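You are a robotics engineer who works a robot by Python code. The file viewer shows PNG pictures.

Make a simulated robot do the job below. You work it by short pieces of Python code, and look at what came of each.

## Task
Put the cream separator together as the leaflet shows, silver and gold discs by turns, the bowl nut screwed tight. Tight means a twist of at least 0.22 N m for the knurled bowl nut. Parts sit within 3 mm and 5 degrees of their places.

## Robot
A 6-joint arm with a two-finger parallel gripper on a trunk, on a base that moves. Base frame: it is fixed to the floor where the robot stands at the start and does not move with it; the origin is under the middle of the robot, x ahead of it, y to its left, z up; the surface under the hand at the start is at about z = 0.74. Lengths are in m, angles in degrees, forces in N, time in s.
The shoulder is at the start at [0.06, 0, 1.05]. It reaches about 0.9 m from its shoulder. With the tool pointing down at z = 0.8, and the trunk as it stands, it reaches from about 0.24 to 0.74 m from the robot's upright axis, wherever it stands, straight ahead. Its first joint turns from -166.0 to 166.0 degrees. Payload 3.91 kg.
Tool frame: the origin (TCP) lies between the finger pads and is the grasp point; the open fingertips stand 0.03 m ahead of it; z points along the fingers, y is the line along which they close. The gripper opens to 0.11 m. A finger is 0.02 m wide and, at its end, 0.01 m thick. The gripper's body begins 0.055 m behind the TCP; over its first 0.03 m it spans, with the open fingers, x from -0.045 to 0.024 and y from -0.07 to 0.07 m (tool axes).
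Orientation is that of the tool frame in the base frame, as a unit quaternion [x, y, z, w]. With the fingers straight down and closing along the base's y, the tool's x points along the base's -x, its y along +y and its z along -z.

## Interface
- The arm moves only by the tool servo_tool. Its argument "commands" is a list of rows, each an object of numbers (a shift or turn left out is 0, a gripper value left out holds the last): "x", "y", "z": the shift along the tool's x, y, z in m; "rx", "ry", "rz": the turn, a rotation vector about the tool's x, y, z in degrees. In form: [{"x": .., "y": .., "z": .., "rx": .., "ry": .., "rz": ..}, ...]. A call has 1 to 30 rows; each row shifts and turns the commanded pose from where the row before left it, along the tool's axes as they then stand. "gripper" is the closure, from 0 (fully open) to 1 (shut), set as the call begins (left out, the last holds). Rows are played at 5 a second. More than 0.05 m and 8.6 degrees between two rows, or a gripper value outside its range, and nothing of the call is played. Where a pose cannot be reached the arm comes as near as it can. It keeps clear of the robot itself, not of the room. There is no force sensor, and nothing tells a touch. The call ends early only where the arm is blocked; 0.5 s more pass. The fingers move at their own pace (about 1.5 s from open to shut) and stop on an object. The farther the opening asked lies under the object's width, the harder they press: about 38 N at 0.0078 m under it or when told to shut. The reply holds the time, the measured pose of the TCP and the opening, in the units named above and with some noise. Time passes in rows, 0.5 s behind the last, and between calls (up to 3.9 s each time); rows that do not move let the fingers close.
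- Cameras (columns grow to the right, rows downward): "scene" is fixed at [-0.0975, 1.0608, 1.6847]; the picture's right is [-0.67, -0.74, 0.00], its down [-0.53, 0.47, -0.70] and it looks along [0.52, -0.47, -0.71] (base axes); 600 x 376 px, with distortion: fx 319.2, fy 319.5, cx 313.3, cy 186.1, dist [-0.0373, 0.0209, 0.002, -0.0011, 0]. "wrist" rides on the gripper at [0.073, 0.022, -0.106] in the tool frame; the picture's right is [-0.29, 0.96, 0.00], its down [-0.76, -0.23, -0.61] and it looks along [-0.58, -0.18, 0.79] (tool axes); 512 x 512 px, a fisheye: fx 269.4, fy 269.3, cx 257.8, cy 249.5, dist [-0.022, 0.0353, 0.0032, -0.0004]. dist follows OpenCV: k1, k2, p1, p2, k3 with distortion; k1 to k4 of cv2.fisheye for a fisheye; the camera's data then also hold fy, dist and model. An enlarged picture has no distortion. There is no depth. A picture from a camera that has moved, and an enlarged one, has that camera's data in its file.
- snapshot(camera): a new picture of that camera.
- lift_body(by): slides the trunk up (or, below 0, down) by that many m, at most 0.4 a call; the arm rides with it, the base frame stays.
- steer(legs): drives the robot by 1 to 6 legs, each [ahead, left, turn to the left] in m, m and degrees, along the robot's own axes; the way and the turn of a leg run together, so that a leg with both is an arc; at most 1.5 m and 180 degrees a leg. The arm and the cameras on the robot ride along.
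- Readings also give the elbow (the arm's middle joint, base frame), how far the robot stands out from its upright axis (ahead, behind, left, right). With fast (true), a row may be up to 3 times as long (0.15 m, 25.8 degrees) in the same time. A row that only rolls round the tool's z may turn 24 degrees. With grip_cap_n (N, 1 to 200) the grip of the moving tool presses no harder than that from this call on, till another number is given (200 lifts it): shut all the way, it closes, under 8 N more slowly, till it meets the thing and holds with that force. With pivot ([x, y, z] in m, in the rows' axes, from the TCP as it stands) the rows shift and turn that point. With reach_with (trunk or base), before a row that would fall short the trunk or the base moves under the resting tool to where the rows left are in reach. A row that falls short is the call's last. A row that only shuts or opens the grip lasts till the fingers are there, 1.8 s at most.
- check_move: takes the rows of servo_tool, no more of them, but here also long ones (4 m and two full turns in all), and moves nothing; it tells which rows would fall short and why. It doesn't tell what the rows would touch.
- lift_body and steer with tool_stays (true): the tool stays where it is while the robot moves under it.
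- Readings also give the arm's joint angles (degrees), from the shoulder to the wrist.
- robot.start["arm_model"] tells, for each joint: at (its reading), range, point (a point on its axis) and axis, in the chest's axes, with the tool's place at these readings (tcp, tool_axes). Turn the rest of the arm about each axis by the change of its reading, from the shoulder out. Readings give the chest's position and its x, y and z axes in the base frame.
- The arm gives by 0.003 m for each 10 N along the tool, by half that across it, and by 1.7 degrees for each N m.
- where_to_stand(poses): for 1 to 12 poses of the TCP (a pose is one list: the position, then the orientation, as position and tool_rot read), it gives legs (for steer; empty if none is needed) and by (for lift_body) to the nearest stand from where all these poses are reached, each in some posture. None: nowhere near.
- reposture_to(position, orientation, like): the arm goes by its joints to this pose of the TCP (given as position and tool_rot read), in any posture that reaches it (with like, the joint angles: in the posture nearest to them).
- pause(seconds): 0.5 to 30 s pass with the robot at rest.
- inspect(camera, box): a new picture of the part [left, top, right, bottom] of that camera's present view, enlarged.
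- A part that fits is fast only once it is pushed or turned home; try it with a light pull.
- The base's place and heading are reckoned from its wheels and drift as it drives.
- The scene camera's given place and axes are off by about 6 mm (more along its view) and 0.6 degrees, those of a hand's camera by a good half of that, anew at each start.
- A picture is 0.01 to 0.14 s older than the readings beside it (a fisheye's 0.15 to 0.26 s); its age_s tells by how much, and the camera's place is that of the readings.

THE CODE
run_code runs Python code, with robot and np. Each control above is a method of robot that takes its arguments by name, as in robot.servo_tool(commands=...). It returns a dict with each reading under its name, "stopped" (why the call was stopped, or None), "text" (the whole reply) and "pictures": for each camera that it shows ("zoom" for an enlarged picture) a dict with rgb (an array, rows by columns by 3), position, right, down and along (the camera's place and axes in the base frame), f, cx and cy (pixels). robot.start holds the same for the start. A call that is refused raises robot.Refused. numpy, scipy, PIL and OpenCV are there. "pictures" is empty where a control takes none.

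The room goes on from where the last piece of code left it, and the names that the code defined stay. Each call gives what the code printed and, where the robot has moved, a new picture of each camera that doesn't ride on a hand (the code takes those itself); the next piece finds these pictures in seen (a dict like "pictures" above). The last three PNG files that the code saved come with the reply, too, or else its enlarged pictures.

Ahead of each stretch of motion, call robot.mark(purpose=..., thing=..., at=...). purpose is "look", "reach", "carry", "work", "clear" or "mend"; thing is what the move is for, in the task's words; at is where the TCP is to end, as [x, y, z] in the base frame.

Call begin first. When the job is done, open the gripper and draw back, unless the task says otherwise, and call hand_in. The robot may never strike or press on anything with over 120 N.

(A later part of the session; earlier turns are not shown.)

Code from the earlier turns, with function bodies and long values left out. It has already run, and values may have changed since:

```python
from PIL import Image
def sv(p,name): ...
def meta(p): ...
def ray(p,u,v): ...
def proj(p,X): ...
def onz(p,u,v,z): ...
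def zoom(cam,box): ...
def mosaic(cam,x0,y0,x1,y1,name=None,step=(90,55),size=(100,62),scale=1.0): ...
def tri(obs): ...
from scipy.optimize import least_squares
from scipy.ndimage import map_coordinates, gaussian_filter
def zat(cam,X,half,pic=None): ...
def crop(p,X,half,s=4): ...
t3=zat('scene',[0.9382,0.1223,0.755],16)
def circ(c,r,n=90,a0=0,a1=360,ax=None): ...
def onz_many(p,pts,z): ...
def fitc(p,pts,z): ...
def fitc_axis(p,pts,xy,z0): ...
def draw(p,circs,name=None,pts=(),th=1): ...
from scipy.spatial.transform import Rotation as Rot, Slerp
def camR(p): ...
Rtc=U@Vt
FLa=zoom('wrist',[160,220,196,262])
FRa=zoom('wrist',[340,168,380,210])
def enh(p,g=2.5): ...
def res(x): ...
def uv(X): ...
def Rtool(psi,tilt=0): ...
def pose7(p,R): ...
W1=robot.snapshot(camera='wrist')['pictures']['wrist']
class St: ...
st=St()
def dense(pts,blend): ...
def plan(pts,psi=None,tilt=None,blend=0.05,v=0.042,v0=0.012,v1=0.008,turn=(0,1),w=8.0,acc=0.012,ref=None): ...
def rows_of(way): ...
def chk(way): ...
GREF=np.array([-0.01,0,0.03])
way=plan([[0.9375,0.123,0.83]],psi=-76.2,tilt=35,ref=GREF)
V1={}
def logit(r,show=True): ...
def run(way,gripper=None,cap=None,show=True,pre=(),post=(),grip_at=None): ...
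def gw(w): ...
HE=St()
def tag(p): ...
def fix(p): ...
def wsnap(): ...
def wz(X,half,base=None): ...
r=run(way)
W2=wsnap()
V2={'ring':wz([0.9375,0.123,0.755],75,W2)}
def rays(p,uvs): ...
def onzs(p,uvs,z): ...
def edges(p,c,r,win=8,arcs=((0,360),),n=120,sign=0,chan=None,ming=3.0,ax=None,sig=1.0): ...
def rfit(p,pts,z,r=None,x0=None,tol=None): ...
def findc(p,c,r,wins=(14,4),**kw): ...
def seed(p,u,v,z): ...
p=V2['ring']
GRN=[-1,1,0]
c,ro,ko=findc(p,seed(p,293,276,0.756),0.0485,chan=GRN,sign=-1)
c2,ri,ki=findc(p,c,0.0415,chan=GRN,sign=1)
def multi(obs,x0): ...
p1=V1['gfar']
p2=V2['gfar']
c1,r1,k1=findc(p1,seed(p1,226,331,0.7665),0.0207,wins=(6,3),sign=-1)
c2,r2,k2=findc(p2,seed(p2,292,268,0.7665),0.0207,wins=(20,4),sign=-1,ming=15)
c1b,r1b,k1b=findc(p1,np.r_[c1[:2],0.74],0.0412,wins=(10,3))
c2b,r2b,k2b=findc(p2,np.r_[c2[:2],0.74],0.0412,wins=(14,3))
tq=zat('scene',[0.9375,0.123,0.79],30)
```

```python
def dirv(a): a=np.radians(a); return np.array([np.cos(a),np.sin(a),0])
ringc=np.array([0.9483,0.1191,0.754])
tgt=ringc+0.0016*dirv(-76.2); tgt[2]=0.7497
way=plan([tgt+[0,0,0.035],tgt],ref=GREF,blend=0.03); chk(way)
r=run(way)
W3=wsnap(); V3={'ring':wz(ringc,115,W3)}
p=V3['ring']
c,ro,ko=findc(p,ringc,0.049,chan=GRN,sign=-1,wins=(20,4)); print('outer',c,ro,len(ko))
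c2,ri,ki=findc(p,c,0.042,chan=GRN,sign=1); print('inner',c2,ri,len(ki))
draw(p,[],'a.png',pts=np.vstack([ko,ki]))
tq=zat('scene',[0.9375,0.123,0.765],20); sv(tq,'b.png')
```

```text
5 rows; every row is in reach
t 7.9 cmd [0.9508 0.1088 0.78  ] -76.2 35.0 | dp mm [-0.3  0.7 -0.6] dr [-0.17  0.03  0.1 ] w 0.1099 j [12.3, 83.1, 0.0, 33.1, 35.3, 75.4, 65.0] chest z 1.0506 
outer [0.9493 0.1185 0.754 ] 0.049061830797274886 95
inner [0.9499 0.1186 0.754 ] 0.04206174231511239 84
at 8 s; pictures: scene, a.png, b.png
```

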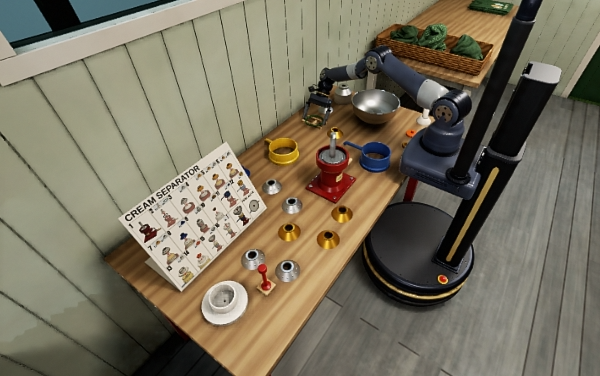

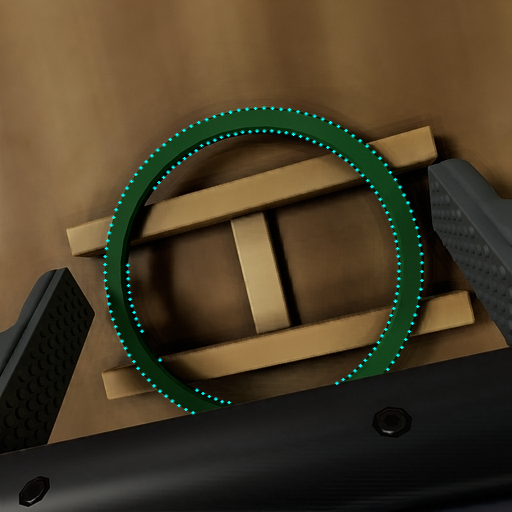

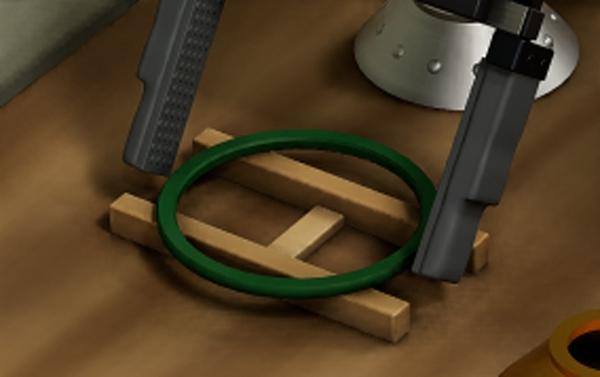

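```python
def toolpt(q): return st.p+np.atleast_2d(q)@Rtool(st.psi,st.tilt).T
def fingers(w=None,th=0.01):
    w=st.w if w is None else w; o=[]
    for sy in(-1,1):
        for y in (w/2,):
            o+=[[x,sy*y,0.03] for x in np.linspace(-0.01,0.01,11)]+[[sx*0.01,sy*y,z] for sx in(-1,1) for z in np.linspace(0,0.03,11)]
    return toolpt(np.array(o))
cs,rs,ks=findc(tq,[0.9395,0.121,0.754],0.0505,chan=GRN,sign=-1,wins=(10,4)); print(cs,rs)
off=cs-np.array([0.9495,0.1185,0.754]); print(off)
big=crop(tq,cs,(220,130),3)
big['rgb']=enh(big)
draw(big,[fingers()+off,(cs+[0,0,0.002],0.049),(cs-[0,0,0.002],0.049)],'a.png',th=2);
```

```text
[0.9413 0.1197 0.754 ] 0.04875677654379645
[-0.0082  0.0012  0.    ]
at 8 s; pictures: a.png
```

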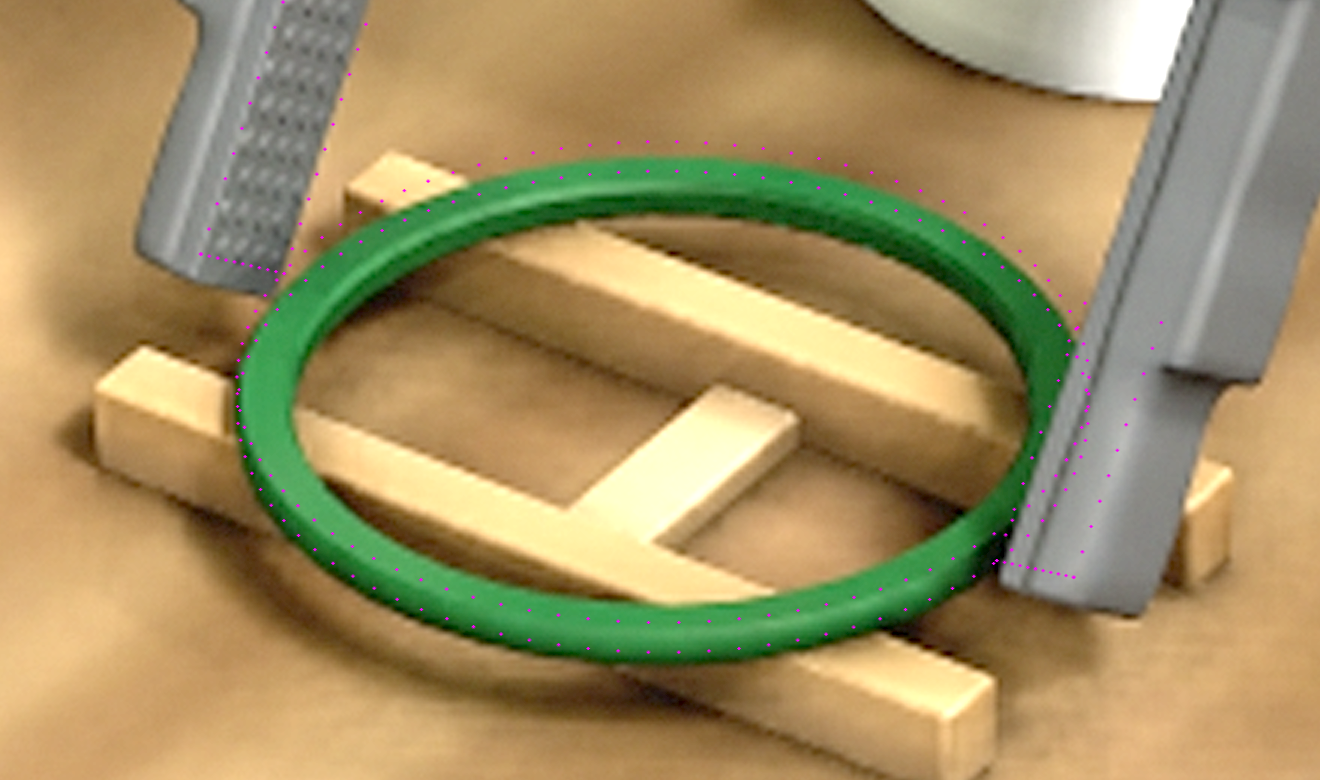

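```python
def grip(g,cap=None,extra=0):
    return run([],pre=[{'gripper':float(g)}]+[{'x':0.0}]*extra,cap=cap)
r=grip(1.0,cap=14)
W4=wsnap(); V4={'ring':wz(ringc,115,W4)}
p=V4['ring']
c,ro,ko=findc(p,ringc,0.049,chan=GRN,sign=-1,wins=(20,4)); print('outer',c,ro,len(ko))
c2,ri,ki=findc(p,c,0.042,chan=GRN,sign=1); print('inner',c2,ri,len(ki))
draw(p,[fingers()],'a.png',pts=np.vstack([ko,ki]))
tq=zat('scene',[0.9375,0.123,0.765],20); sv(tq,'b.png')
```

```text
Traceback (most recent call last):
  File "code21", line 4, in <module>
    r=grip(1.0,cap=14)
  File "code21", line 3, in grip
    return run([],pre=[{'gripper':float(g)}]+[{'x':0.0}]*extra,cap=cap)
  File "code16", line 16, in run
    r=robot.servo_tool(commands=rows,**kw)
Refused: a row must be an object with the names that the interface gives
at 8 s; pictures: none, as the robot has not moved
```

```python
def run(way,gripper=None,cap=None,show=True,pre=(),post=()):
    rows=list(pre)+rows_of(way)+list(post)
    assert len(rows)<=30,len(rows)
    kw={}
    if cap is not None: kw['grip_cap_n']=cap
    if gripper is not None: kw['gripper']=float(gripper)
    r=robot.servo_tool(commands=rows,**kw)
    if way: st.p,st.psi,st.tilt=way[-1][0].copy(),way[-1][1],way[-1][2]
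    logit(r,show)
    if r['stopped']: print(r['text']); raise RuntimeError('stopped: '+str(r['stopped']))
    return r
def grip(g,cap=None,n=1):
    return run([],gripper=g,pre=[{'x':0.0}]*n,cap=cap)
r=grip(1.0,cap=14)
W4=wsnap(); V4={'ring':wz(ringc,115,W4)}
p=V4['ring']
c,ro,ko=findc(p,ringc,0.049,chan=GRN,sign=-1,wins=(20,4)); print('outer',c,ro,len(ko))
c2,ri,ki=findc(p,c,0.042,chan=GRN,sign=1); print('inner',c2,ri,len(ki))
draw(p,[fingers()],'a.png',pts=np.vstack([ko,ki]))
tq=zat('scene',[0.9375,0.123,0.765],20); sv(tq,'b.png')
```

```text
t 9.4 cmd [0.9508 0.1088 0.78  ] -76.2 35.0 | dp mm [-0.5  0.7 -0.1] dr [-0.29  0.11  0.04] w 0.0983 j [12.3, 83.1, 0.0, 32.9, 35.3, 75.6, 65.1] chest z 1.0507 
outer [0.9477 0.1185 0.754 ] 0.04922225725403101 92
inner [0.9483 0.1187 0.754 ] 0.042215459424957046 90
at 9 s; pictures: scene, a.png, b.png
```

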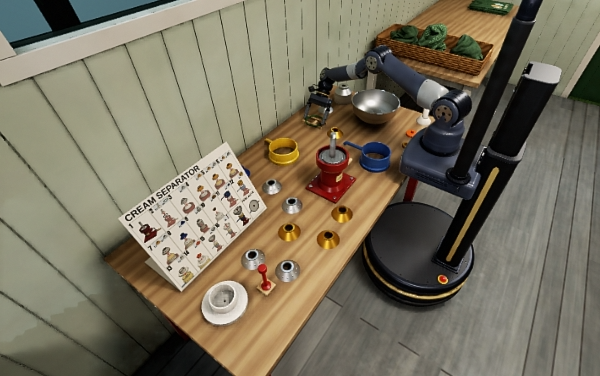

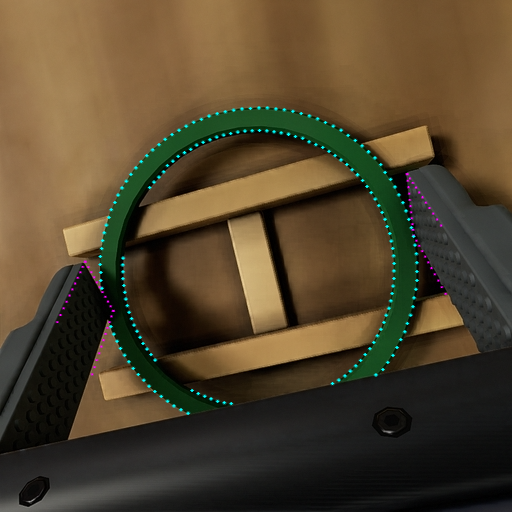

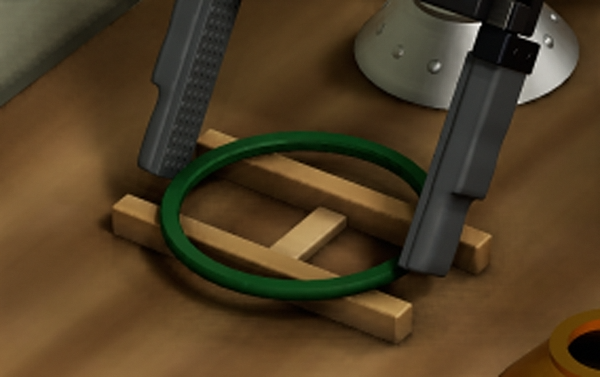

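```python
def tloc(X): return Rtool(st.psi,st.tilt).T@(np.array(X)-st.p)
RINGL=tloc([0.9478,0.1185,0.754]); print(RINGL)
SP=np.array([0.5623,0.3705,0])
robot.mark(purpose='carry',thing='rubber ring',at=[0.562,0.365,0.93])
way=plan([[0.9478,0.1185,0.86],[0.72,0.27,1.035],SP+[0,0,1.03]],psi=-50,ref=RINGL,blend=0.08,turn=(0.15,0.95)); chk(way)
run(way)
W5=wsnap(); sv(W5,'w.png')
V5={'ring':wz(SP+[0,0,1.03],115,W5),'sep':wz(SP+[0,0,0.9],75,W5),'top':wz(SP+[0,0,0.99],40,W5)}
Image.fromarray(np.hstack([V5[k]['rgb'] for k in V5])).save('a.png')
tq=zat('scene',[0.558,0.371,0.965],42); sv(tq,'b.png')
```

```text
[-0.0066 -0.0006  0.0271]
19 rows; every row is in reach
t 14.2 cmd [0.5693 0.3631 1.056 ] -50.0 35.0 | dp mm [-0.9  0.3 -0.2] dr [-0.08  0.27 -0.2 ] w 0.0983 j [-29.5, 26.7, 0.0, 87.4, 38.2, 68.6, 78.4] chest z 1.0511
at 14 s; pictures: scene, w.png, a.png, b.png
```

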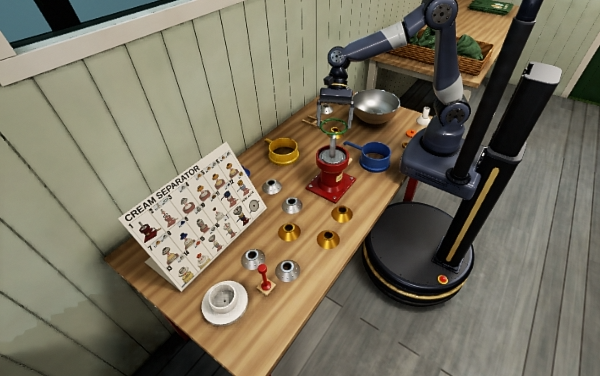

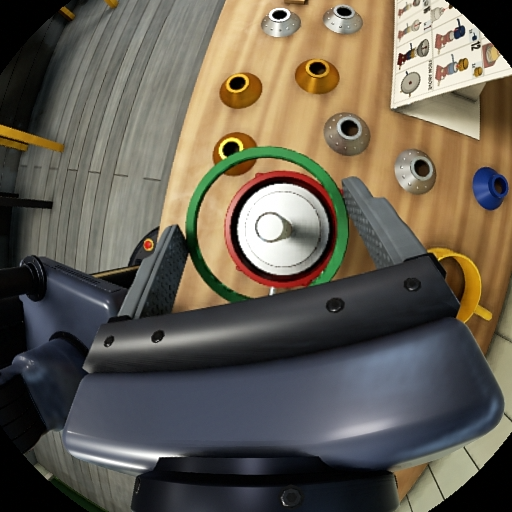

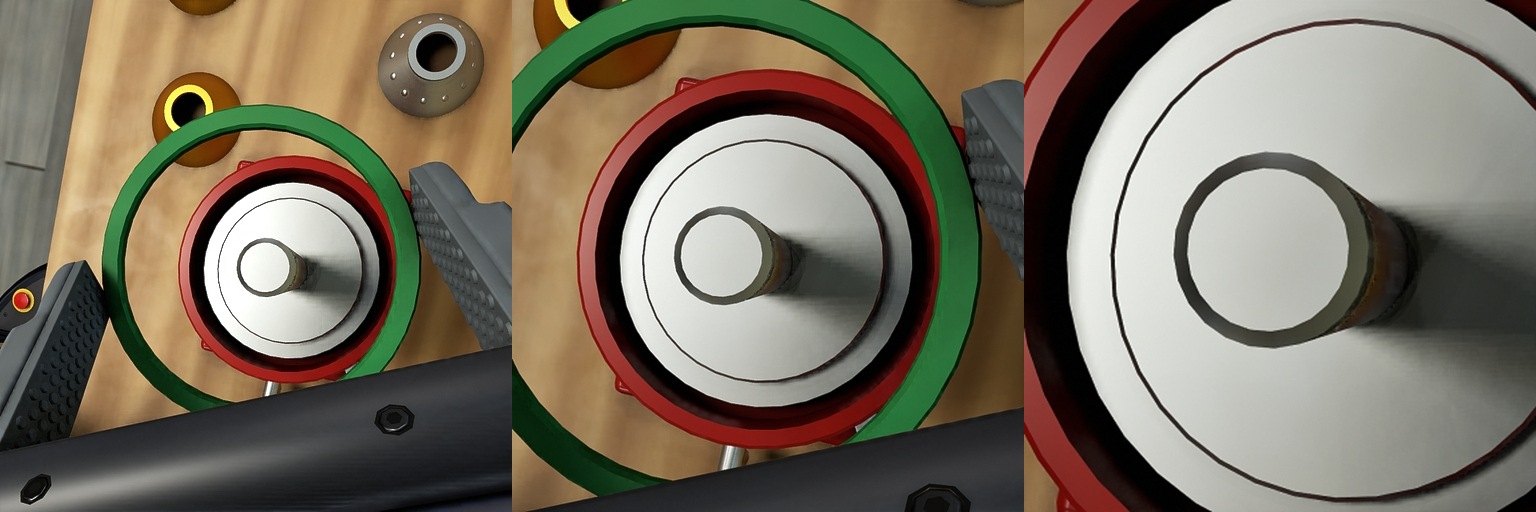

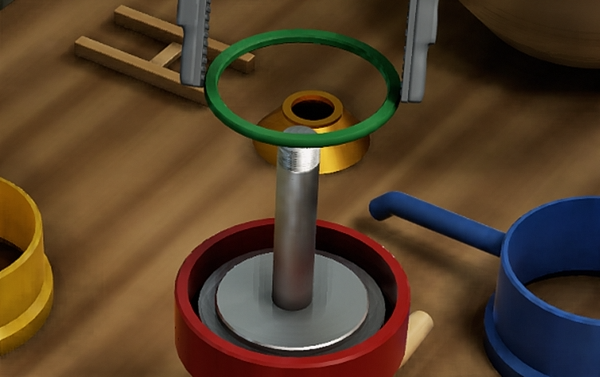

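```python
OBS=[]   # (pic, circle name, edge points)
def addc(p,name,c,r,wins=(10,3),keep=True,**kw):
    c,r,k=findc(p,c,r,wins=wins,**kw); print(f'{name:12s} id{p.get("id")} c',c,'r %.5f'%r,'n',len(k))
    if keep: OBS.append((p,name,k))
    return c,r,k
p=V5['top']; a=[]
c,r_,k=addc(p,'sp_top',seed(p,244,250,0.998),0.0088,sign=-1); a.append(k)
c,r_,k=addc(p,'sp_ch',seed(p,250,250,0.9962),0.0106,sign=1,arcs=((130,320),)); a.append(k)
p2=V5['sep']; b=[]
c,r_,k=addc(p2,'plate',seed(p2,252,261,0.891),0.0405,sign=-1,wins=(5,2),sig=0.7); b.append(k)
c,r_,k=addc(p2,'lowplate',seed(p2,255,261,0.885),0.0505,sign=-1,wins=(6,3)); b.append(k)
c,r_,k=addc(p2,'rim_o',seed(p2,253,258,0.897),0.0632,wins=(6,3),chan=[1,-2,0],sign=-1); b.append(k)
pr=V5['ring']
c,ro,ko=findc(pr,toolpt(RINGL)[0],0.049,chan=GRN,sign=-1,wins=(10,4)); print('ring outer',c,ro,len(ko),tloc(c))
c2,ri,ki=findc(pr,c,0.042,chan=GRN,sign=1); print('inner',c2,ri,len(ki))
Image.fromarray(np.hstack([draw(p,[],pts=np.vstack(a)),draw(p2,[],pts=np.vstack(b)),draw(pr,[],pts=np.vstack([ko,ki]))])).save('a.png')
DISC=dict(s1=[0.7109,0.5662],s2=[0.573,0.5707],g1=[0.4117,0.4552],g2=[0.4814,0.6583],g3=[0.3633,0.5756],s3=[0.4747,0.821],s4=[0.3636,0.7601],sfar=[0.9914,-0.0084],gfar=[0.8075,0.1045],bd=[0.8712,0.6132])
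ks=['s1','s2','g1','g2','g3','s3','s4','bd']
for k in ks: V5[k]=wz(DISC[k]+[0.755],34,W5)
Image.fromarray(np.vstack([np.hstack([V5[k]['rgb'] for k in ks[i:i+4]]) for i in (0,4)])).save('b.png')
```

```text
sp_top       id5 c [0.5617 0.3714 0.998 ] r 0.00905 n 120
sp_ch        id5 c [0.5618 0.3715 0.9962] r 0.01104 n 63
plate        id5 c [0.562  0.3715 0.891 ] r 0.04116 n 120
lowplate     id5 c [0.562  0.3715 0.885 ] r 0.05143 n 120
rim_o        id5 c [0.562  0.3715 0.897 ] r 0.06411 n 85
ring outer [0.5623 0.3705 1.03  ] 0.049235699191852035 93 [-0.0066 -0.0006  0.0271]
inner [0.5628 0.3707 1.03  ] 0.042110520032271295 105
at 14 s; pictures: a.png
```

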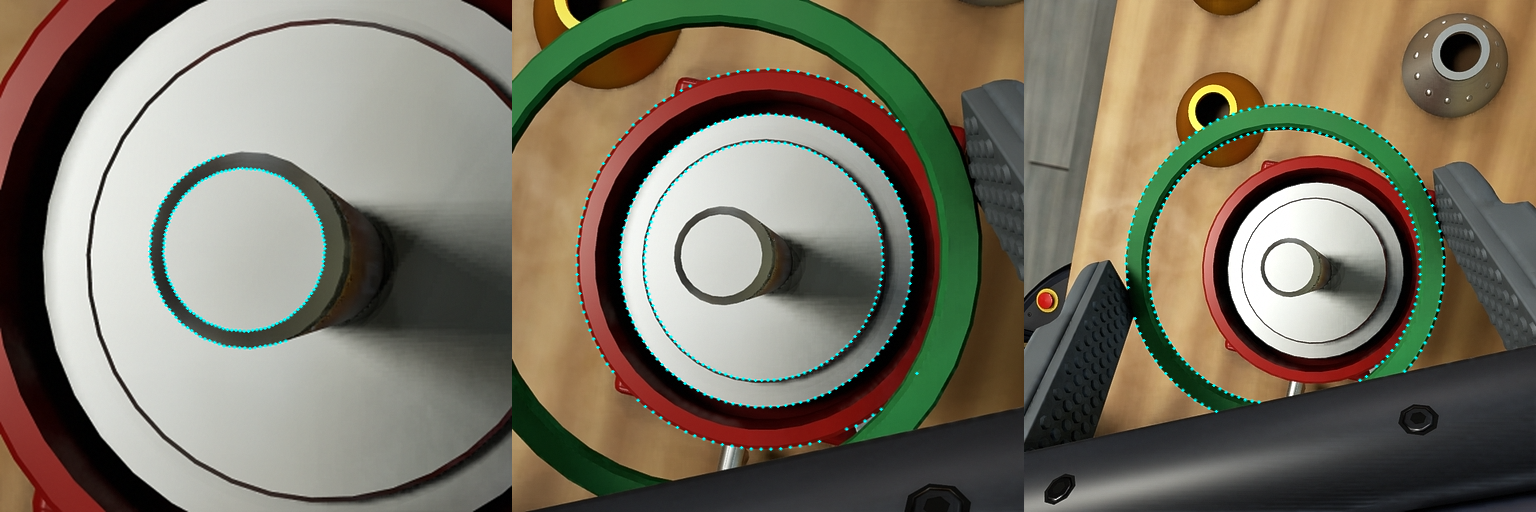

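```python
Image.fromarray(np.vstack([np.hstack([V5[k]['rgb'] for k in ks[i:i+4]]) for i in (0,4)])).resize((1536,768)).save('discs.png')
SP=np.array([0.562,0.3715,0])
way=plan([SP+[0,0,1.0],SP+[0,0,0.922]],ref=RINGL,blend=0.02,v=0.03); chk(way)
run(way)
W6=wsnap()
V6={'sep':wz(SP+[0,0,0.9],125,W6),'top':wz(SP+[0,0,0.998],60,W6)}
p=V6['top']; a=[]
c,r_,k=addc(p,'sp_top',SP+[0,0,0.998],0.009,sign=-1,wins=(25,4),ming=10); a.append(k)
p2=V6['sep']; b=[]
c,r_,k=addc(p2,'plate',SP+[0,0,0.891],0.0412,sign=-1,wins=(5,2),sig=0.7); b.append(k)
c,r_,k=addc(p2,'rim_o',SP+[0,0,0.897],0.064,wins=(6,3),chan=[1,-2,0],sign=-1); b.append(k)
c,ro,ko=findc(p2,toolpt(RINGL)[0],0.049,chan=GRN,sign=-1,wins=(10,4)); print('ring outer',c,ro,len(ko),tloc(c))
Image.fromarray(np.hstack([draw(p,[],pts=np.vstack(a)),draw(p2,[],pts=np.vstack(b))])).save('a.png')
tq=zat('scene',[0.558,0.371,0.94],42); sv(tq,'b.png')
```

```text
6 rows; every row is in reach
t 15.8 cmd [0.569  0.3641 0.948 ] -50.0 35.0 | dp mm [-0.  -1.3  0.3] dr [-0.06  0.22 -0.05] w 0.0983 j [-29.5, 37.4, 0.0, 93.5, 44.0, 55.9, 66.0] chest z 1.0511 
sp_top       id6 c [0.5613 0.3724 0.998 ] r 0.00880 n 120
plate        id6 c [0.5616 0.3724 0.891 ] r 0.04053 n 95
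rim_o        id6 c [0.5614 0.3724 0.897 ] r 0.06323 n 73
ring outer [0.5621 0.3716 0.922 ] 0.04930192383265942 87 [-0.0066 -0.0005  0.0271]
at 16 s; pictures: scene, discs.png, a.png, b.png
```

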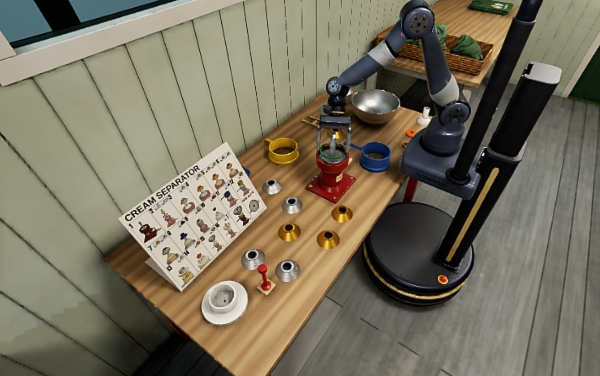

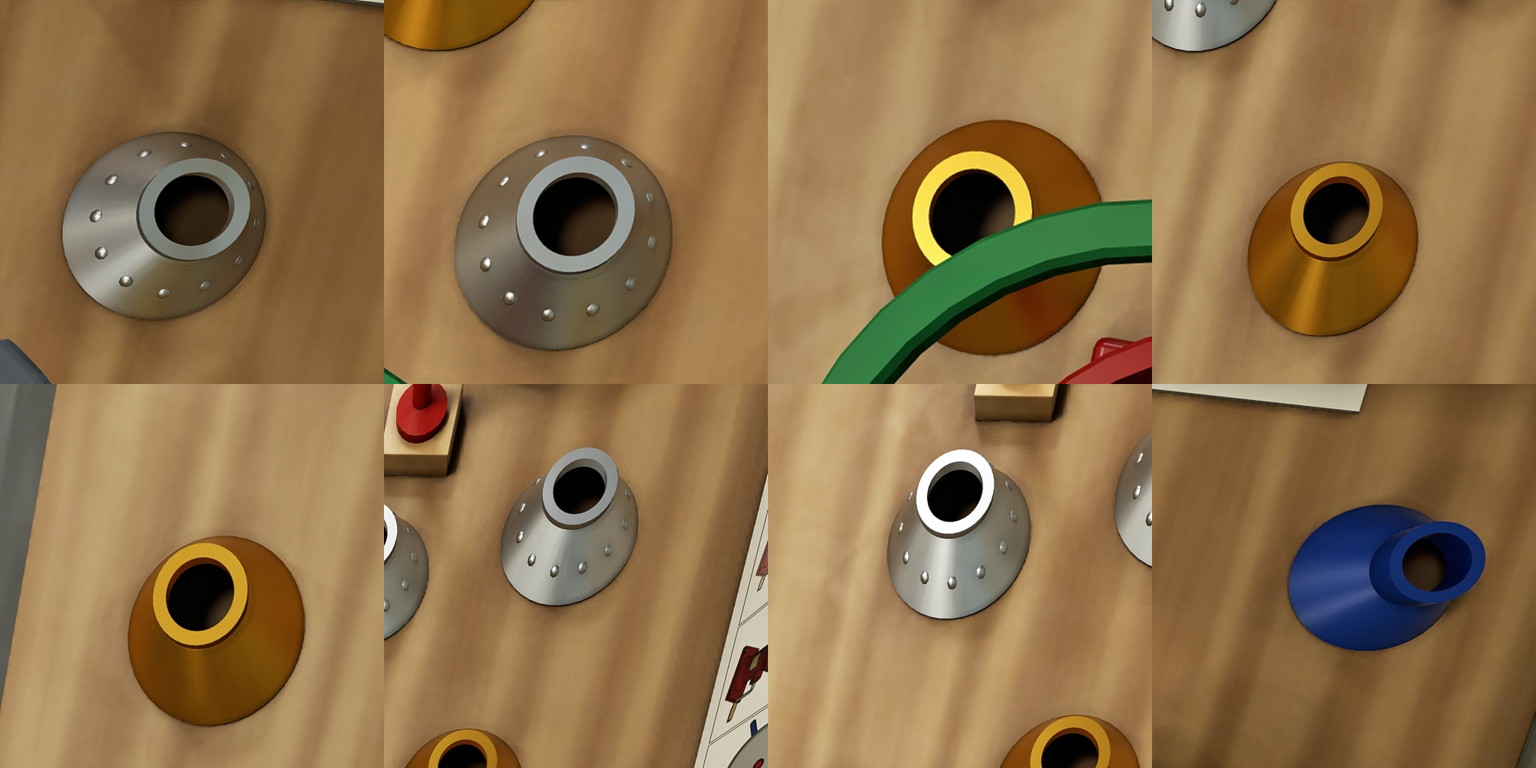

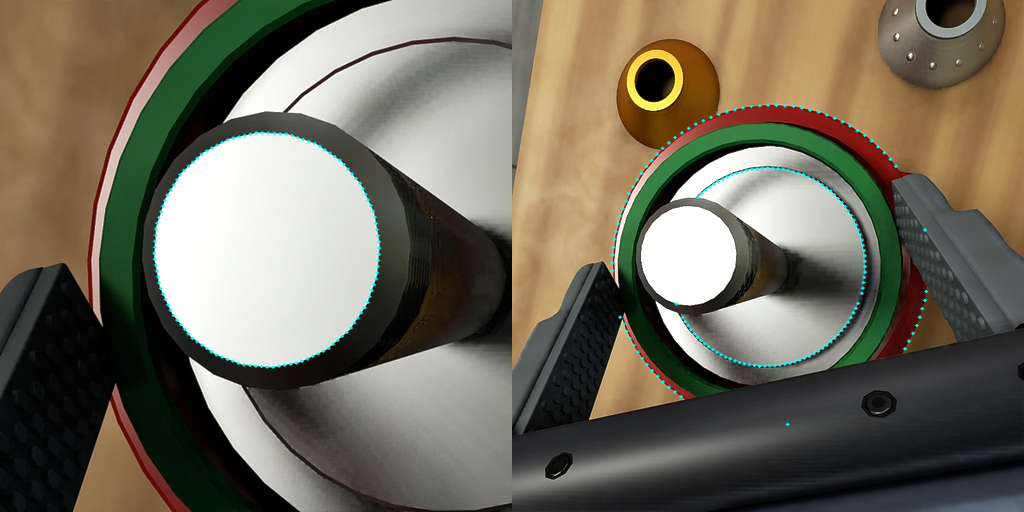

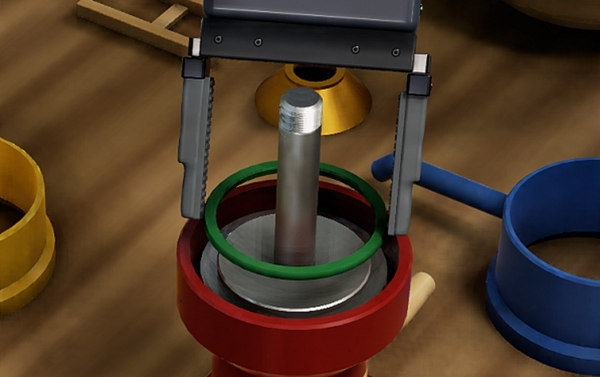

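```python
W6b=wsnap(); print(W6b['age_s'],W6['age_s'],W6b['rep'][0],W6['rep'][0])
V6b={'sep':wz(SP+[0,0,0.9],125,W6b),'top':wz(SP+[0,0,0.998],60,W6b)}
p=V6b['top']
c,r_,k=addc(p,'sp_top',SP+[0,0,0.998],0.009,sign=-1,wins=(25,4),ming=10,keep=False)
p2=V6b['sep']
c,r_,k=addc(p2,'plate',SP+[0,0,0.891],0.0412,sign=-1,wins=(5,2),sig=0.7,keep=False)
c,r_,k=addc(p2,'rim_o',SP+[0,0,0.897],0.064,wins=(6,3),chan=[1,-2,0],sign=-1,keep=False)
for W in (W1,W2,W3,W4,W5,W6,W6b):
    pr_,Rr=W['rep']; print(W['id'],W['age_s'],(W['tR'].T@(pr_-W['tp'])).round(4),Rot.from_matrix(W['tR'].T@Rr@Rtc.T).as_rotvec(degrees=True).round(2))
```

```text
0.241 0.241 [0.5871 0.376  1.0754] [0.5871 0.376  1.0754]
sp_top       id6 c [0.5613 0.3724 0.998 ] r 0.00880 n 120
plate        id6 c [0.5616 0.3724 0.891 ] r 0.04053 n 95
rim_o        id6 c [0.5613 0.3724 0.897 ] r 0.06319 n 74
1 0.235 [ 0.0722  0.0215 -0.106 ] [-0.22  0.11 -0.02]
2 0.247 [ 0.0725  0.0202 -0.1071] [-0.02 -0.18 -0.07]
3 0.234 [ 0.0718  0.0225 -0.1055] [ 0.05 -0.15 -0.04]
4 0.235 [ 0.0725  0.0216 -0.1062] [ 0.06 -0.05  0.01]
5 0.223 [ 0.0725  0.0216 -0.1047] [-0.08  0.06  0.28]
6 0.241 [ 0.071   0.0215 -0.1058] [-0.13  0.15  0.32]
6 0.241 [ 0.071   0.0215 -0.1058] [-0.13  0.15  0.32]
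at 16 s; pictures: 148_zoom.png, 149_zoom.png
```

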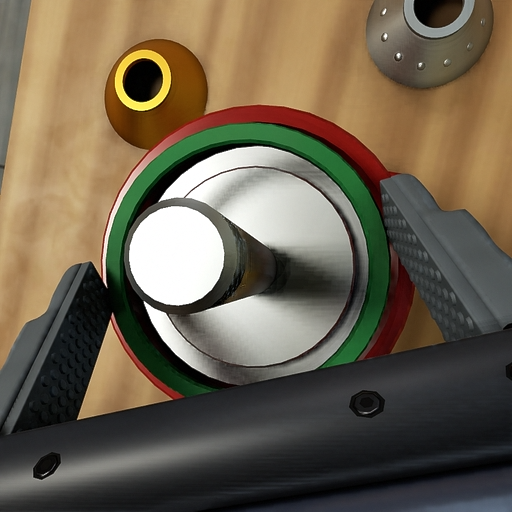

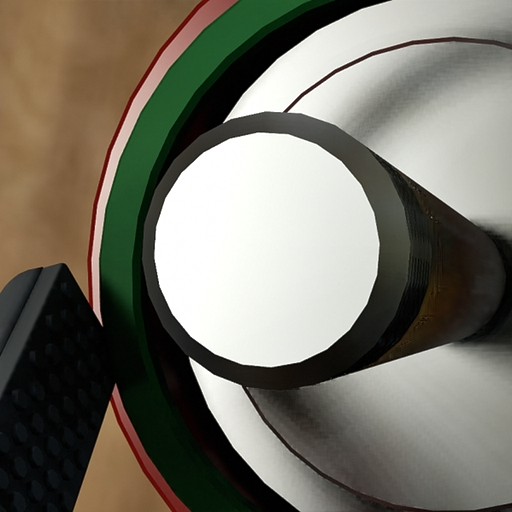

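```python
r=robot.pause(seconds=0.5); logit(r)
W6b=wsnap(); print(W6b['age_s'])
V6b={'sep':wz(SP+[0,0,0.9],125,W6b),'top':wz(SP+[0,0,0.998],60,W6b)}
p=V6b['top']
c,r_,k=addc(p,'sp_top',SP+[0,0,0.998],0.009,sign=-1,wins=(25,4),ming=10)
p2=V6b['sep']
c,r_,k=addc(p2,'plate',SP+[0,0,0.891],0.0412,sign=-1,wins=(5,2),sig=0.7)
c,r_,k=addc(p2,'rim_o',SP+[0,0,0.897],0.064,wins=(6,3),chan=[1,-2,0],sign=-1)
c,ro,ko=findc(p2,toolpt(RINGL)[0],0.049,chan=GRN,sign=-1,wins=(10,4)); print('ring outer',c,ro,len(ko),tloc(c))
sv(W6b,'w.png')
```

```text
t 16.3 cmd [0.569  0.3641 0.948 ] -50.0 35.0 | dp mm [-0.4 -1.1  0.8] dr [-0.06  0.22 -0.05] w 0.0983 j [-29.6, 37.3, 0.0, 93.5, 44.0, 55.9, 66.2] chest z 1.0511 
0.252
sp_top       id7 c [0.5597 0.3725 0.998 ] r 0.00928 n 120
plate        id7 c [0.5606 0.3727 0.891 ] r 0.04145 n 95
rim_o        id7 c [0.5604 0.3726 0.897 ] r 0.06471 n 74
ring outer [0.562  0.3716 0.922 ] 0.04930434959623476 86 [-0.0066 -0.0005  0.0272]
at 16 s; pictures: scene, w.png
```

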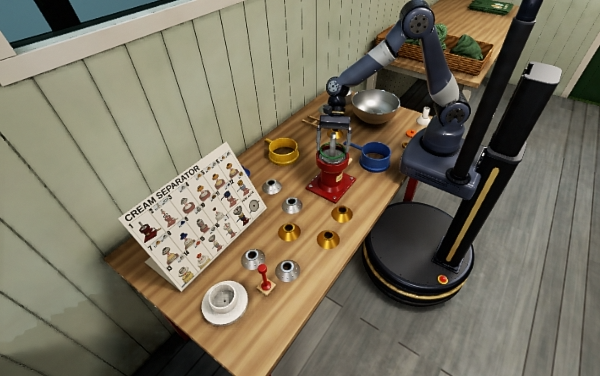

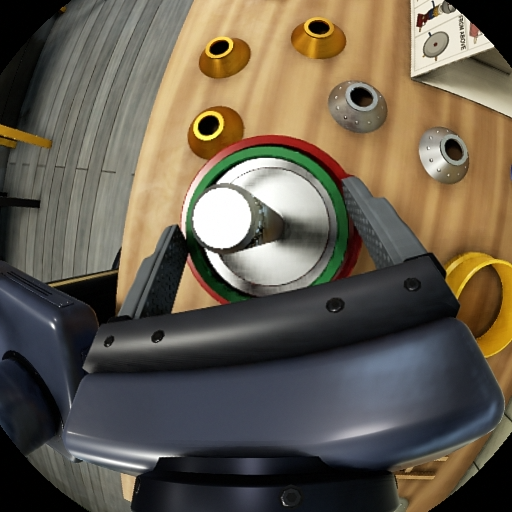

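```python
Z2=[{'x':0.0}]*2
way=plan([[0.5611,0.3728,0.907]],ref=RINGL,v=0.008); 
run(way,post=Z2)
W7=wsnap()
V7={'sep':wz(SP+[0,0,0.9],125,W7),'top':wz(SP+[0,0,1.0],70,W7)}
p=V7['top']
c,r_,k=addc(p,'sp_top',[0.5609,0.3727,1.001],0.0089,sign=-1,wins=(25,4),ming=10)
p2=V7['sep']
c,r_,k=addc(p2,'plate',[0.5611,0.3728,0.8944],0.0407,sign=-1,wins=(4,2),sig=0.7)
c,r_,k2=addc(p2,'rim_o',[0.5611,0.3728,0.9005],0.0632,wins=(6,3),chan=[1,-2,0],sign=-1)
c,ro,ko=findc(p2,toolpt(RINGL)[0],0.049,chan=GRN,sign=-1,wins=(10,4)); print('ring outer',c,ro,len(ko),tloc(c))
draw(p2,[],'a.png',pts=np.vstack([k,k2]))
tq=zat('scene',[0.558,0.371,0.905],26); sv(tq,'b.png')
```

```text
t 17.2 cmd [0.5681 0.3654 0.933 ] -50.0 35.0 | dp mm [-0.4 -0.2 -1.4] dr [-0.06  0.22 -0.05] w 0.0983 j [-29.8, 39.1, 0.0, 93.9, 45.1, 54.3, 64.4] chest z 1.0511 
sp_top       id8 c [0.5615 0.3724 1.001 ] r 0.00889 n 120
plate        id8 c [0.5618 0.3725 0.8944] r 0.04065 n 92
rim_o        id8 c [0.5617 0.3724 0.9005] r 0.06331 n 68
ring outer [0.5609 0.3728 0.907 ] 0.049331170215938476 76 [-0.0065 -0.0008  0.0272]
at 17 s; pictures: scene, a.png, b.png
```

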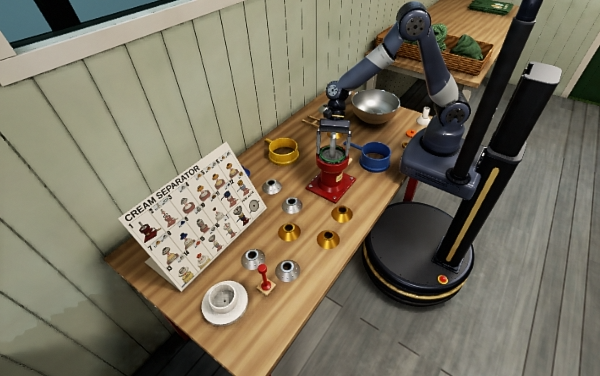

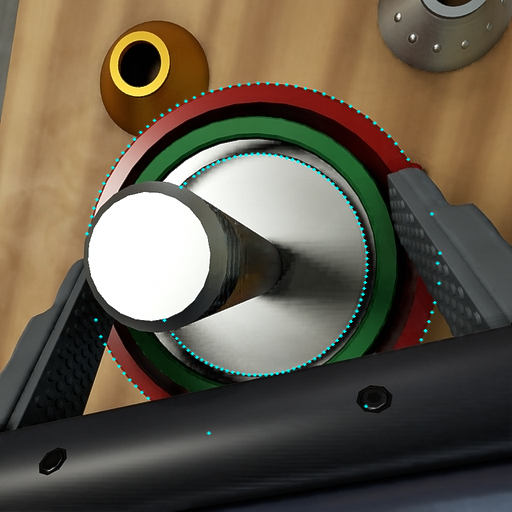

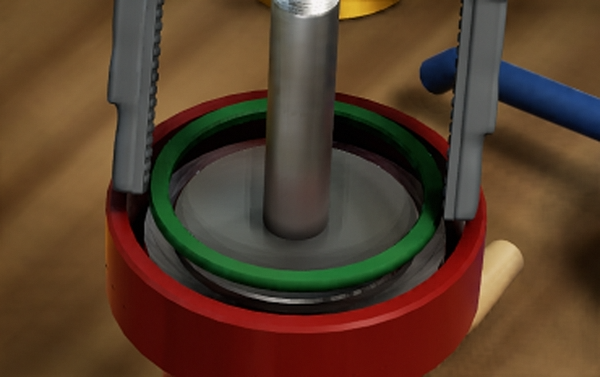

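```python
way=[(st.p+np.array([0.0008,-0.0003,-0.0012]),st.psi,st.tilt)]
run(way,post=Z2[:1])
p2=wz(SP+[0,0,0.9],125)
c,r_,k=addc(p2,'plate',[0.5611,0.3728,0.8944],0.0407,sign=-1,wins=(4,2),sig=0.7,keep=False)
cr,ro,ko=findc(p2,toolpt(RINGL)[0],0.049,chan=GRN,sign=-1,wins=(10,4)); print('ring outer',cr,ro,len(ko))
if np.linalg.norm((c-cr)[:2])<0.0007:
    robot.mark(purpose='clear',thing='rubber ring',at=[float(a) for a in st.p])
    grip(gw(0.106),n=2)
    p2=wz(SP+[0,0,0.9],125)
sv(p2,'a.png')
tq=zat('scene',[0.558,0.371,0.905],26); sv(tq,'b.png')
```

```text
t 18.2 cmd [0.5689 0.3651 0.9318] -50.0 35.0 | dp mm [-1.2 -0.3  0.2] dr [-0.01  0.08 -0.1 ] w 0.0983 j [-29.8, 39.1, 0.0, 94.0, 45.3, 53.9, 64.1] chest z 1.0511 
plate        id9 c [0.562  0.3725 0.8944] r 0.04054 n 93
ring outer [0.5617 0.3725 0.9058] 0.04931595013203615 75
t 19.0 cmd [0.5689 0.3651 0.9318] -50.0 35.0 | dp mm [-1.1 -0.8  0.2] dr [-0.01  0.08 -0.1 ] w 0.1061 j [-29.7, 39.1, 0.0, 94.1, 45.3, 54.0, 64.0] chest z 1.0511
at 19 s; pictures: scene, a.png, b.png
```

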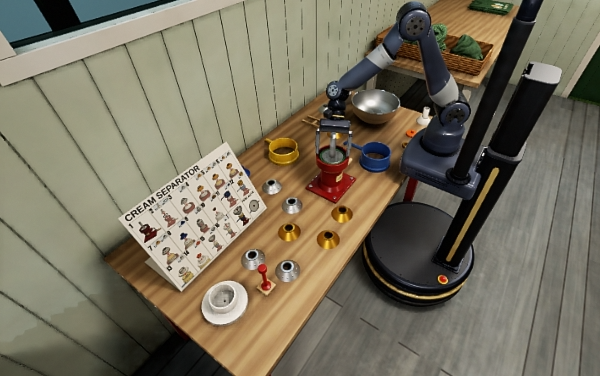

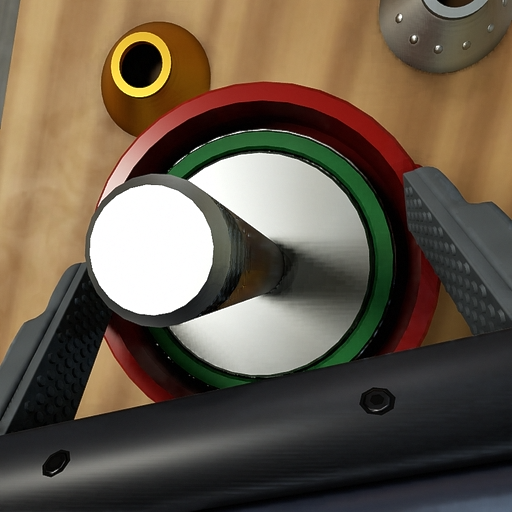

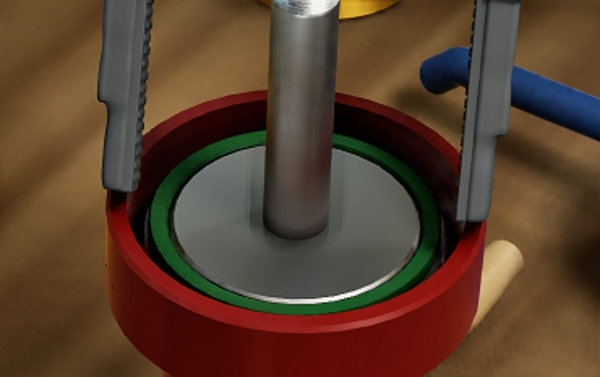

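```python
TIP=np.array([0,0,0.03])
def tip(): return toolpt(TIP)[0]
SP=np.array([0.5618,0.3725,0])
DIST=np.array([0.575,-0.317,0])
robot.mark(purpose='reach',thing='distributor',at=[0.575,-0.317,0.815])
t0=tip()
way=plan([t0+[0,0,0.115]+0.08*dirv(-55),DIST+[0,0.10,0.97],DIST+[0,0,0.86]],psi=-60,tilt=0,ref=TIP,blend=0.09,turn=(0.12,0.85),v=0.046); chk(way)
run(way,gripper=gw(0.06),post=Z2)
W8=wsnap(); sv(W8,'w.png')
V8={'dist':wz(DIST+[0,0,0.78],62,W8)}
def fingpics(W):
    return [wz(toolpt([0,sy*st.w/2,0.021])[0],40,W) for sy in(-1,1)]
F8=fingpics(W8)
Image.fromarray(np.hstack([V8['dist']['rgb'],enh(F8[0]),enh(F8[1])])).save('a.png')
```

```text
22 rows; every row is in reach
t 24.6 cmd [ 0.575 -0.317  0.89 ] -60.0 0.0 | dp mm [ 0.1  0.5 -1.1] dr [-0.04  0.16  0.25] w 0.0599 j [64.1, 34.4, 0.0, 104.5, -0.4, 41.2, 10.0] chest z 1.0498
at 25 s; pictures: scene, w.png, a.png
```

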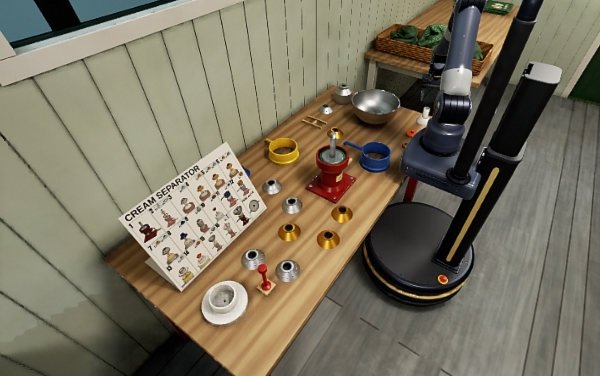

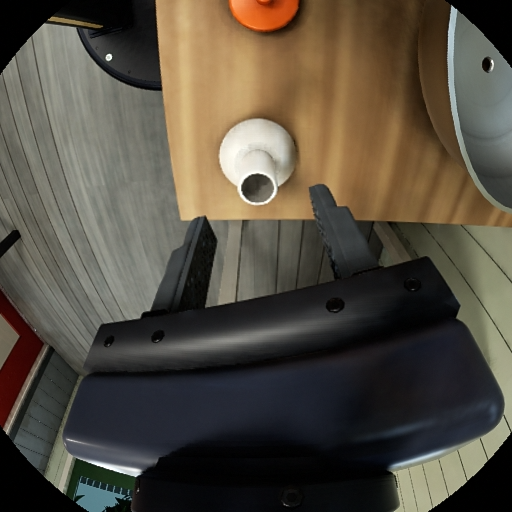

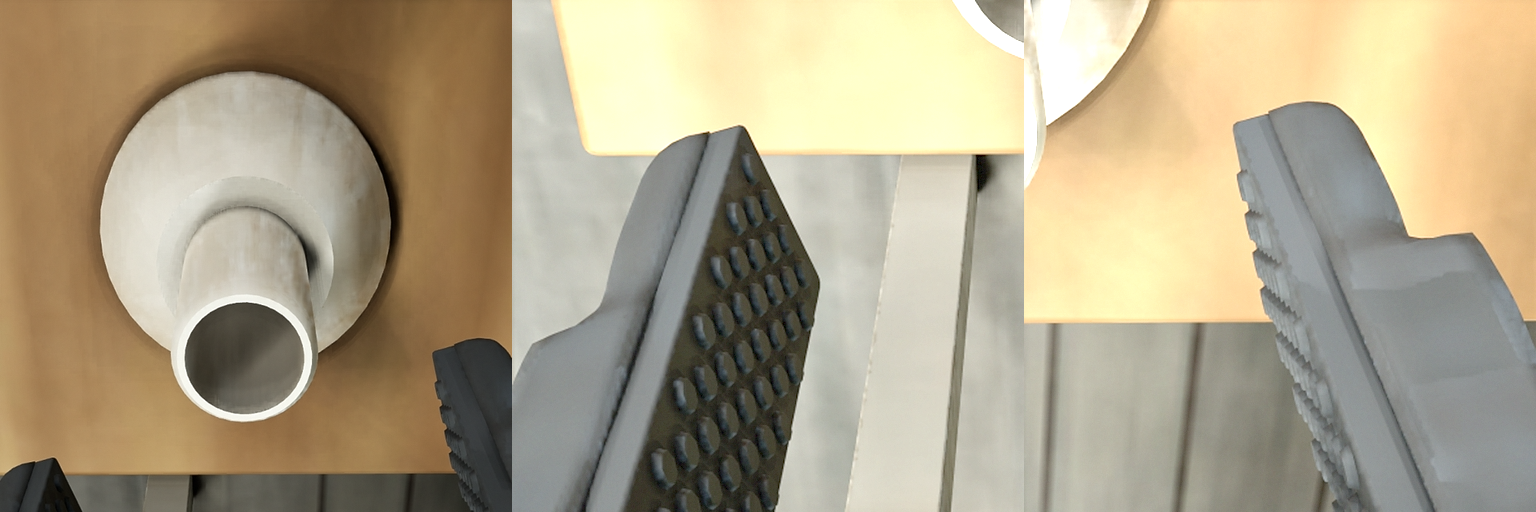

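```python
def ncoord(p,u,v): return np.array([(u-p['cx'])/p['f'],(v-p['cy'])/p['f']])
# (normalised image coords, opening, side y, side x)
FOBS=[(ncoord(FLa,193,152),0.1099,-1,1),(ncoord(FLa,298,323),0.1099,-1,-1),(ncoord(FRa,180,176),0.1099,1,1),
      (ncoord(F8[0],230,125),0.0599,-1,1),(ncoord(F8[0],308,279),0.0599,-1,-1),(ncoord(F8[1],209,123),0.0599,1,1)]
PNOM=np.array([0.0725,0.0218,-0.106])
def fres(pc,Rc,s,hx):
    o=[]
    for n,w_,sy,sx in FOBS:
        X=Rc.T@(np.array([sx*hx,sy*(w_/2+s),0.03])-pc); o+=list((X[:2]/X[2]-n)*1600)
    return np.array(o)
def res(x):
    Rc=Rot.from_rotvec(x[3:6],degrees=True).as_matrix()@Rtc
    return np.r_[fres(PNOM+x[:3],Rc,x[6],x[7]),x[3:6]/0.35]
f=least_squares(res,[0,0,0,0,0,0,0.0005,0.01],x_scale=[1e-3]*3+[0.1]*3+[1e-3]*2); print(f.x,f.fun.round(2))
print(np.sqrt(np.diag(np.linalg.inv(f.jac.T@f.jac))))
print('old',HE.p,'new',PNOM+f.x[:3])
```

```text
[ 0.0035  0.0001  0.0005 -0.1494 -0.1566  0.3534  0.001   0.0095] [-0.03 -1.03 -0.26 -0.75 -0.17 -1.15  0.97  0.67 -0.71  1.21  0.14  1.08
 -0.43 -0.45  1.01]
[0.0008 0.0007 0.0006 0.2093 0.3159 0.1131 0.0001 0.0001]
old [ 0.0755  0.0213 -0.1041] new [ 0.076   0.0219 -0.1055]
at 25 s; pictures: none, as the robot has not moved
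```

```python
HE.p=PNOM+f.x[:3]; HE.R=Rot.from_rotvec(f.x[3:6],degrees=True).as_matrix()@Rtc
def refix():
    for g in list(globals().values()):
        if isinstance(g,dict):
            if 'tR' in g: fix(g)
            else:
                for v in g.values():
                    if isinstance(v,dict) and 'tR' in v: fix(v)
    for p,_,_ in OBS: fix(p)
refix()
p=V8['dist']; a=[]
c,r_,k=addc(p,'d_in',seed(p,244,358,0.8213),0.0114,sign=1,wins=(8,3)); a.append(k)
c,r_,k=addc(p,'d_foot',seed(p,245,218,0.7472),0.0375,sign=-1,wins=(12,3),chan=[0,0,1]); a.append(k)
c,r_,k=addc(p,'d_out',seed(p,244,358,0.8213),0.0129,sign=-1,wins=(3,2),arcs=((60,180),),keep=False); a.append(k)
draw(p,[],'a.png',pts=np.vstack(a))
for P_,nm,k in OBS:
    if P_['id']>=7 and nm in('sp_top','plate','rim_o'):
        z=dict(sp_top=1.0,plate=0.893,rim_o=0.899)[nm]; c,r_,_=rfit(P_,k,z); print(P_['id'],nm,c,round(r_,5))
```

```text
d_in         id11 c [ 0.5735 -0.3181  0.8213] r 0.01161 n 120
d_foot       id11 c [ 0.5738 -0.3184  0.7472] r 0.03709 n 74
d_out        id11 c [ 0.5735 -0.3181  0.8213] r 0.01313 n 40
7 sp_top [0.5606 0.3725 1.    ] 0.00922
7 plate [0.5615 0.3723 0.893 ] 0.04133
7 rim_o [0.5613 0.3722 0.899 ] 0.06451
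8 sp_top [0.5613 0.372  1.    ] 0.00925
8 plate [0.5622 0.372  0.893 ] 0.04134
8 rim_o [0.5621 0.3719 0.899 ] 0.06448
at 25 s; pictures: a.png
```

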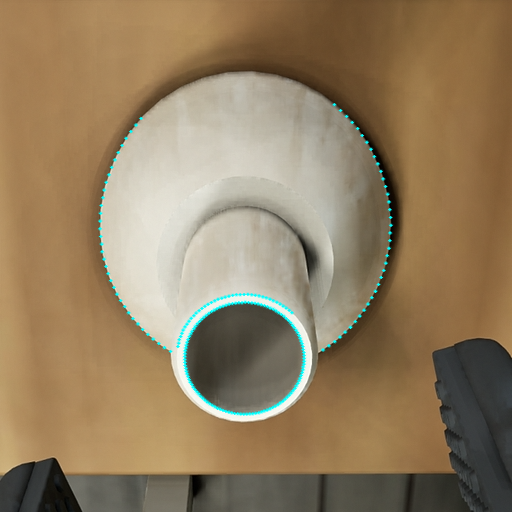

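```python
DIST=np.array([0.5735,-0.3181,0])
way=plan([DIST+[0,0,0.83],DIST+[0,0,0.786]],ref=TIP,blend=0.02,v=0.03)
run(way,gripper=gw(0.045),post=Z2[:1])
grip(1.0,cap=20)
W9=wsnap(); V9={'dist':wz(DIST+[0,0,0.785],85,W9),'top':wz(DIST+[0,0,0.82],45,W9)}
p=V9['top']; a=[]
c,r_,k=addc(p,'d_in',DIST+[0,0,0.8213],0.0116,sign=1,wins=(20,3),ming=8); a.append(k)
F9=fingpics(W9)
Image.fromarray(np.hstack([draw(p,[],pts=np.vstack(a)),draw(V9['dist'],[fingers(),(DIST+[0,0,0.74],0.0375)]),enh(F9[0])])).save('a.png')
```

```text
t 26.2 cmd [ 0.5735 -0.3181  0.816 ] -60.0 0.0 | dp mm [-1.   0.8 -0.1] dr [-0.04  0.16  0.25] w 0.0451 j [64.5, 45.3, 0.0, 104.8, -0.3, 30.0, 9.7] chest z 1.0498 
t 27.4 cmd [ 0.5735 -0.3181  0.816 ] -60.0 0.0 | dp mm [-0.9  0.6  1.2] dr [0.06 0.1  0.25] w 0.0281 j [64.4, 45.1, 0.0, 104.8, -0.1, 30.2, 9.5] chest z 1.0498 
d_in         id13 c [ 0.5735 -0.3172  0.8213] r 0.01148 n 108
at 27 s; pictures: scene, a.png
```

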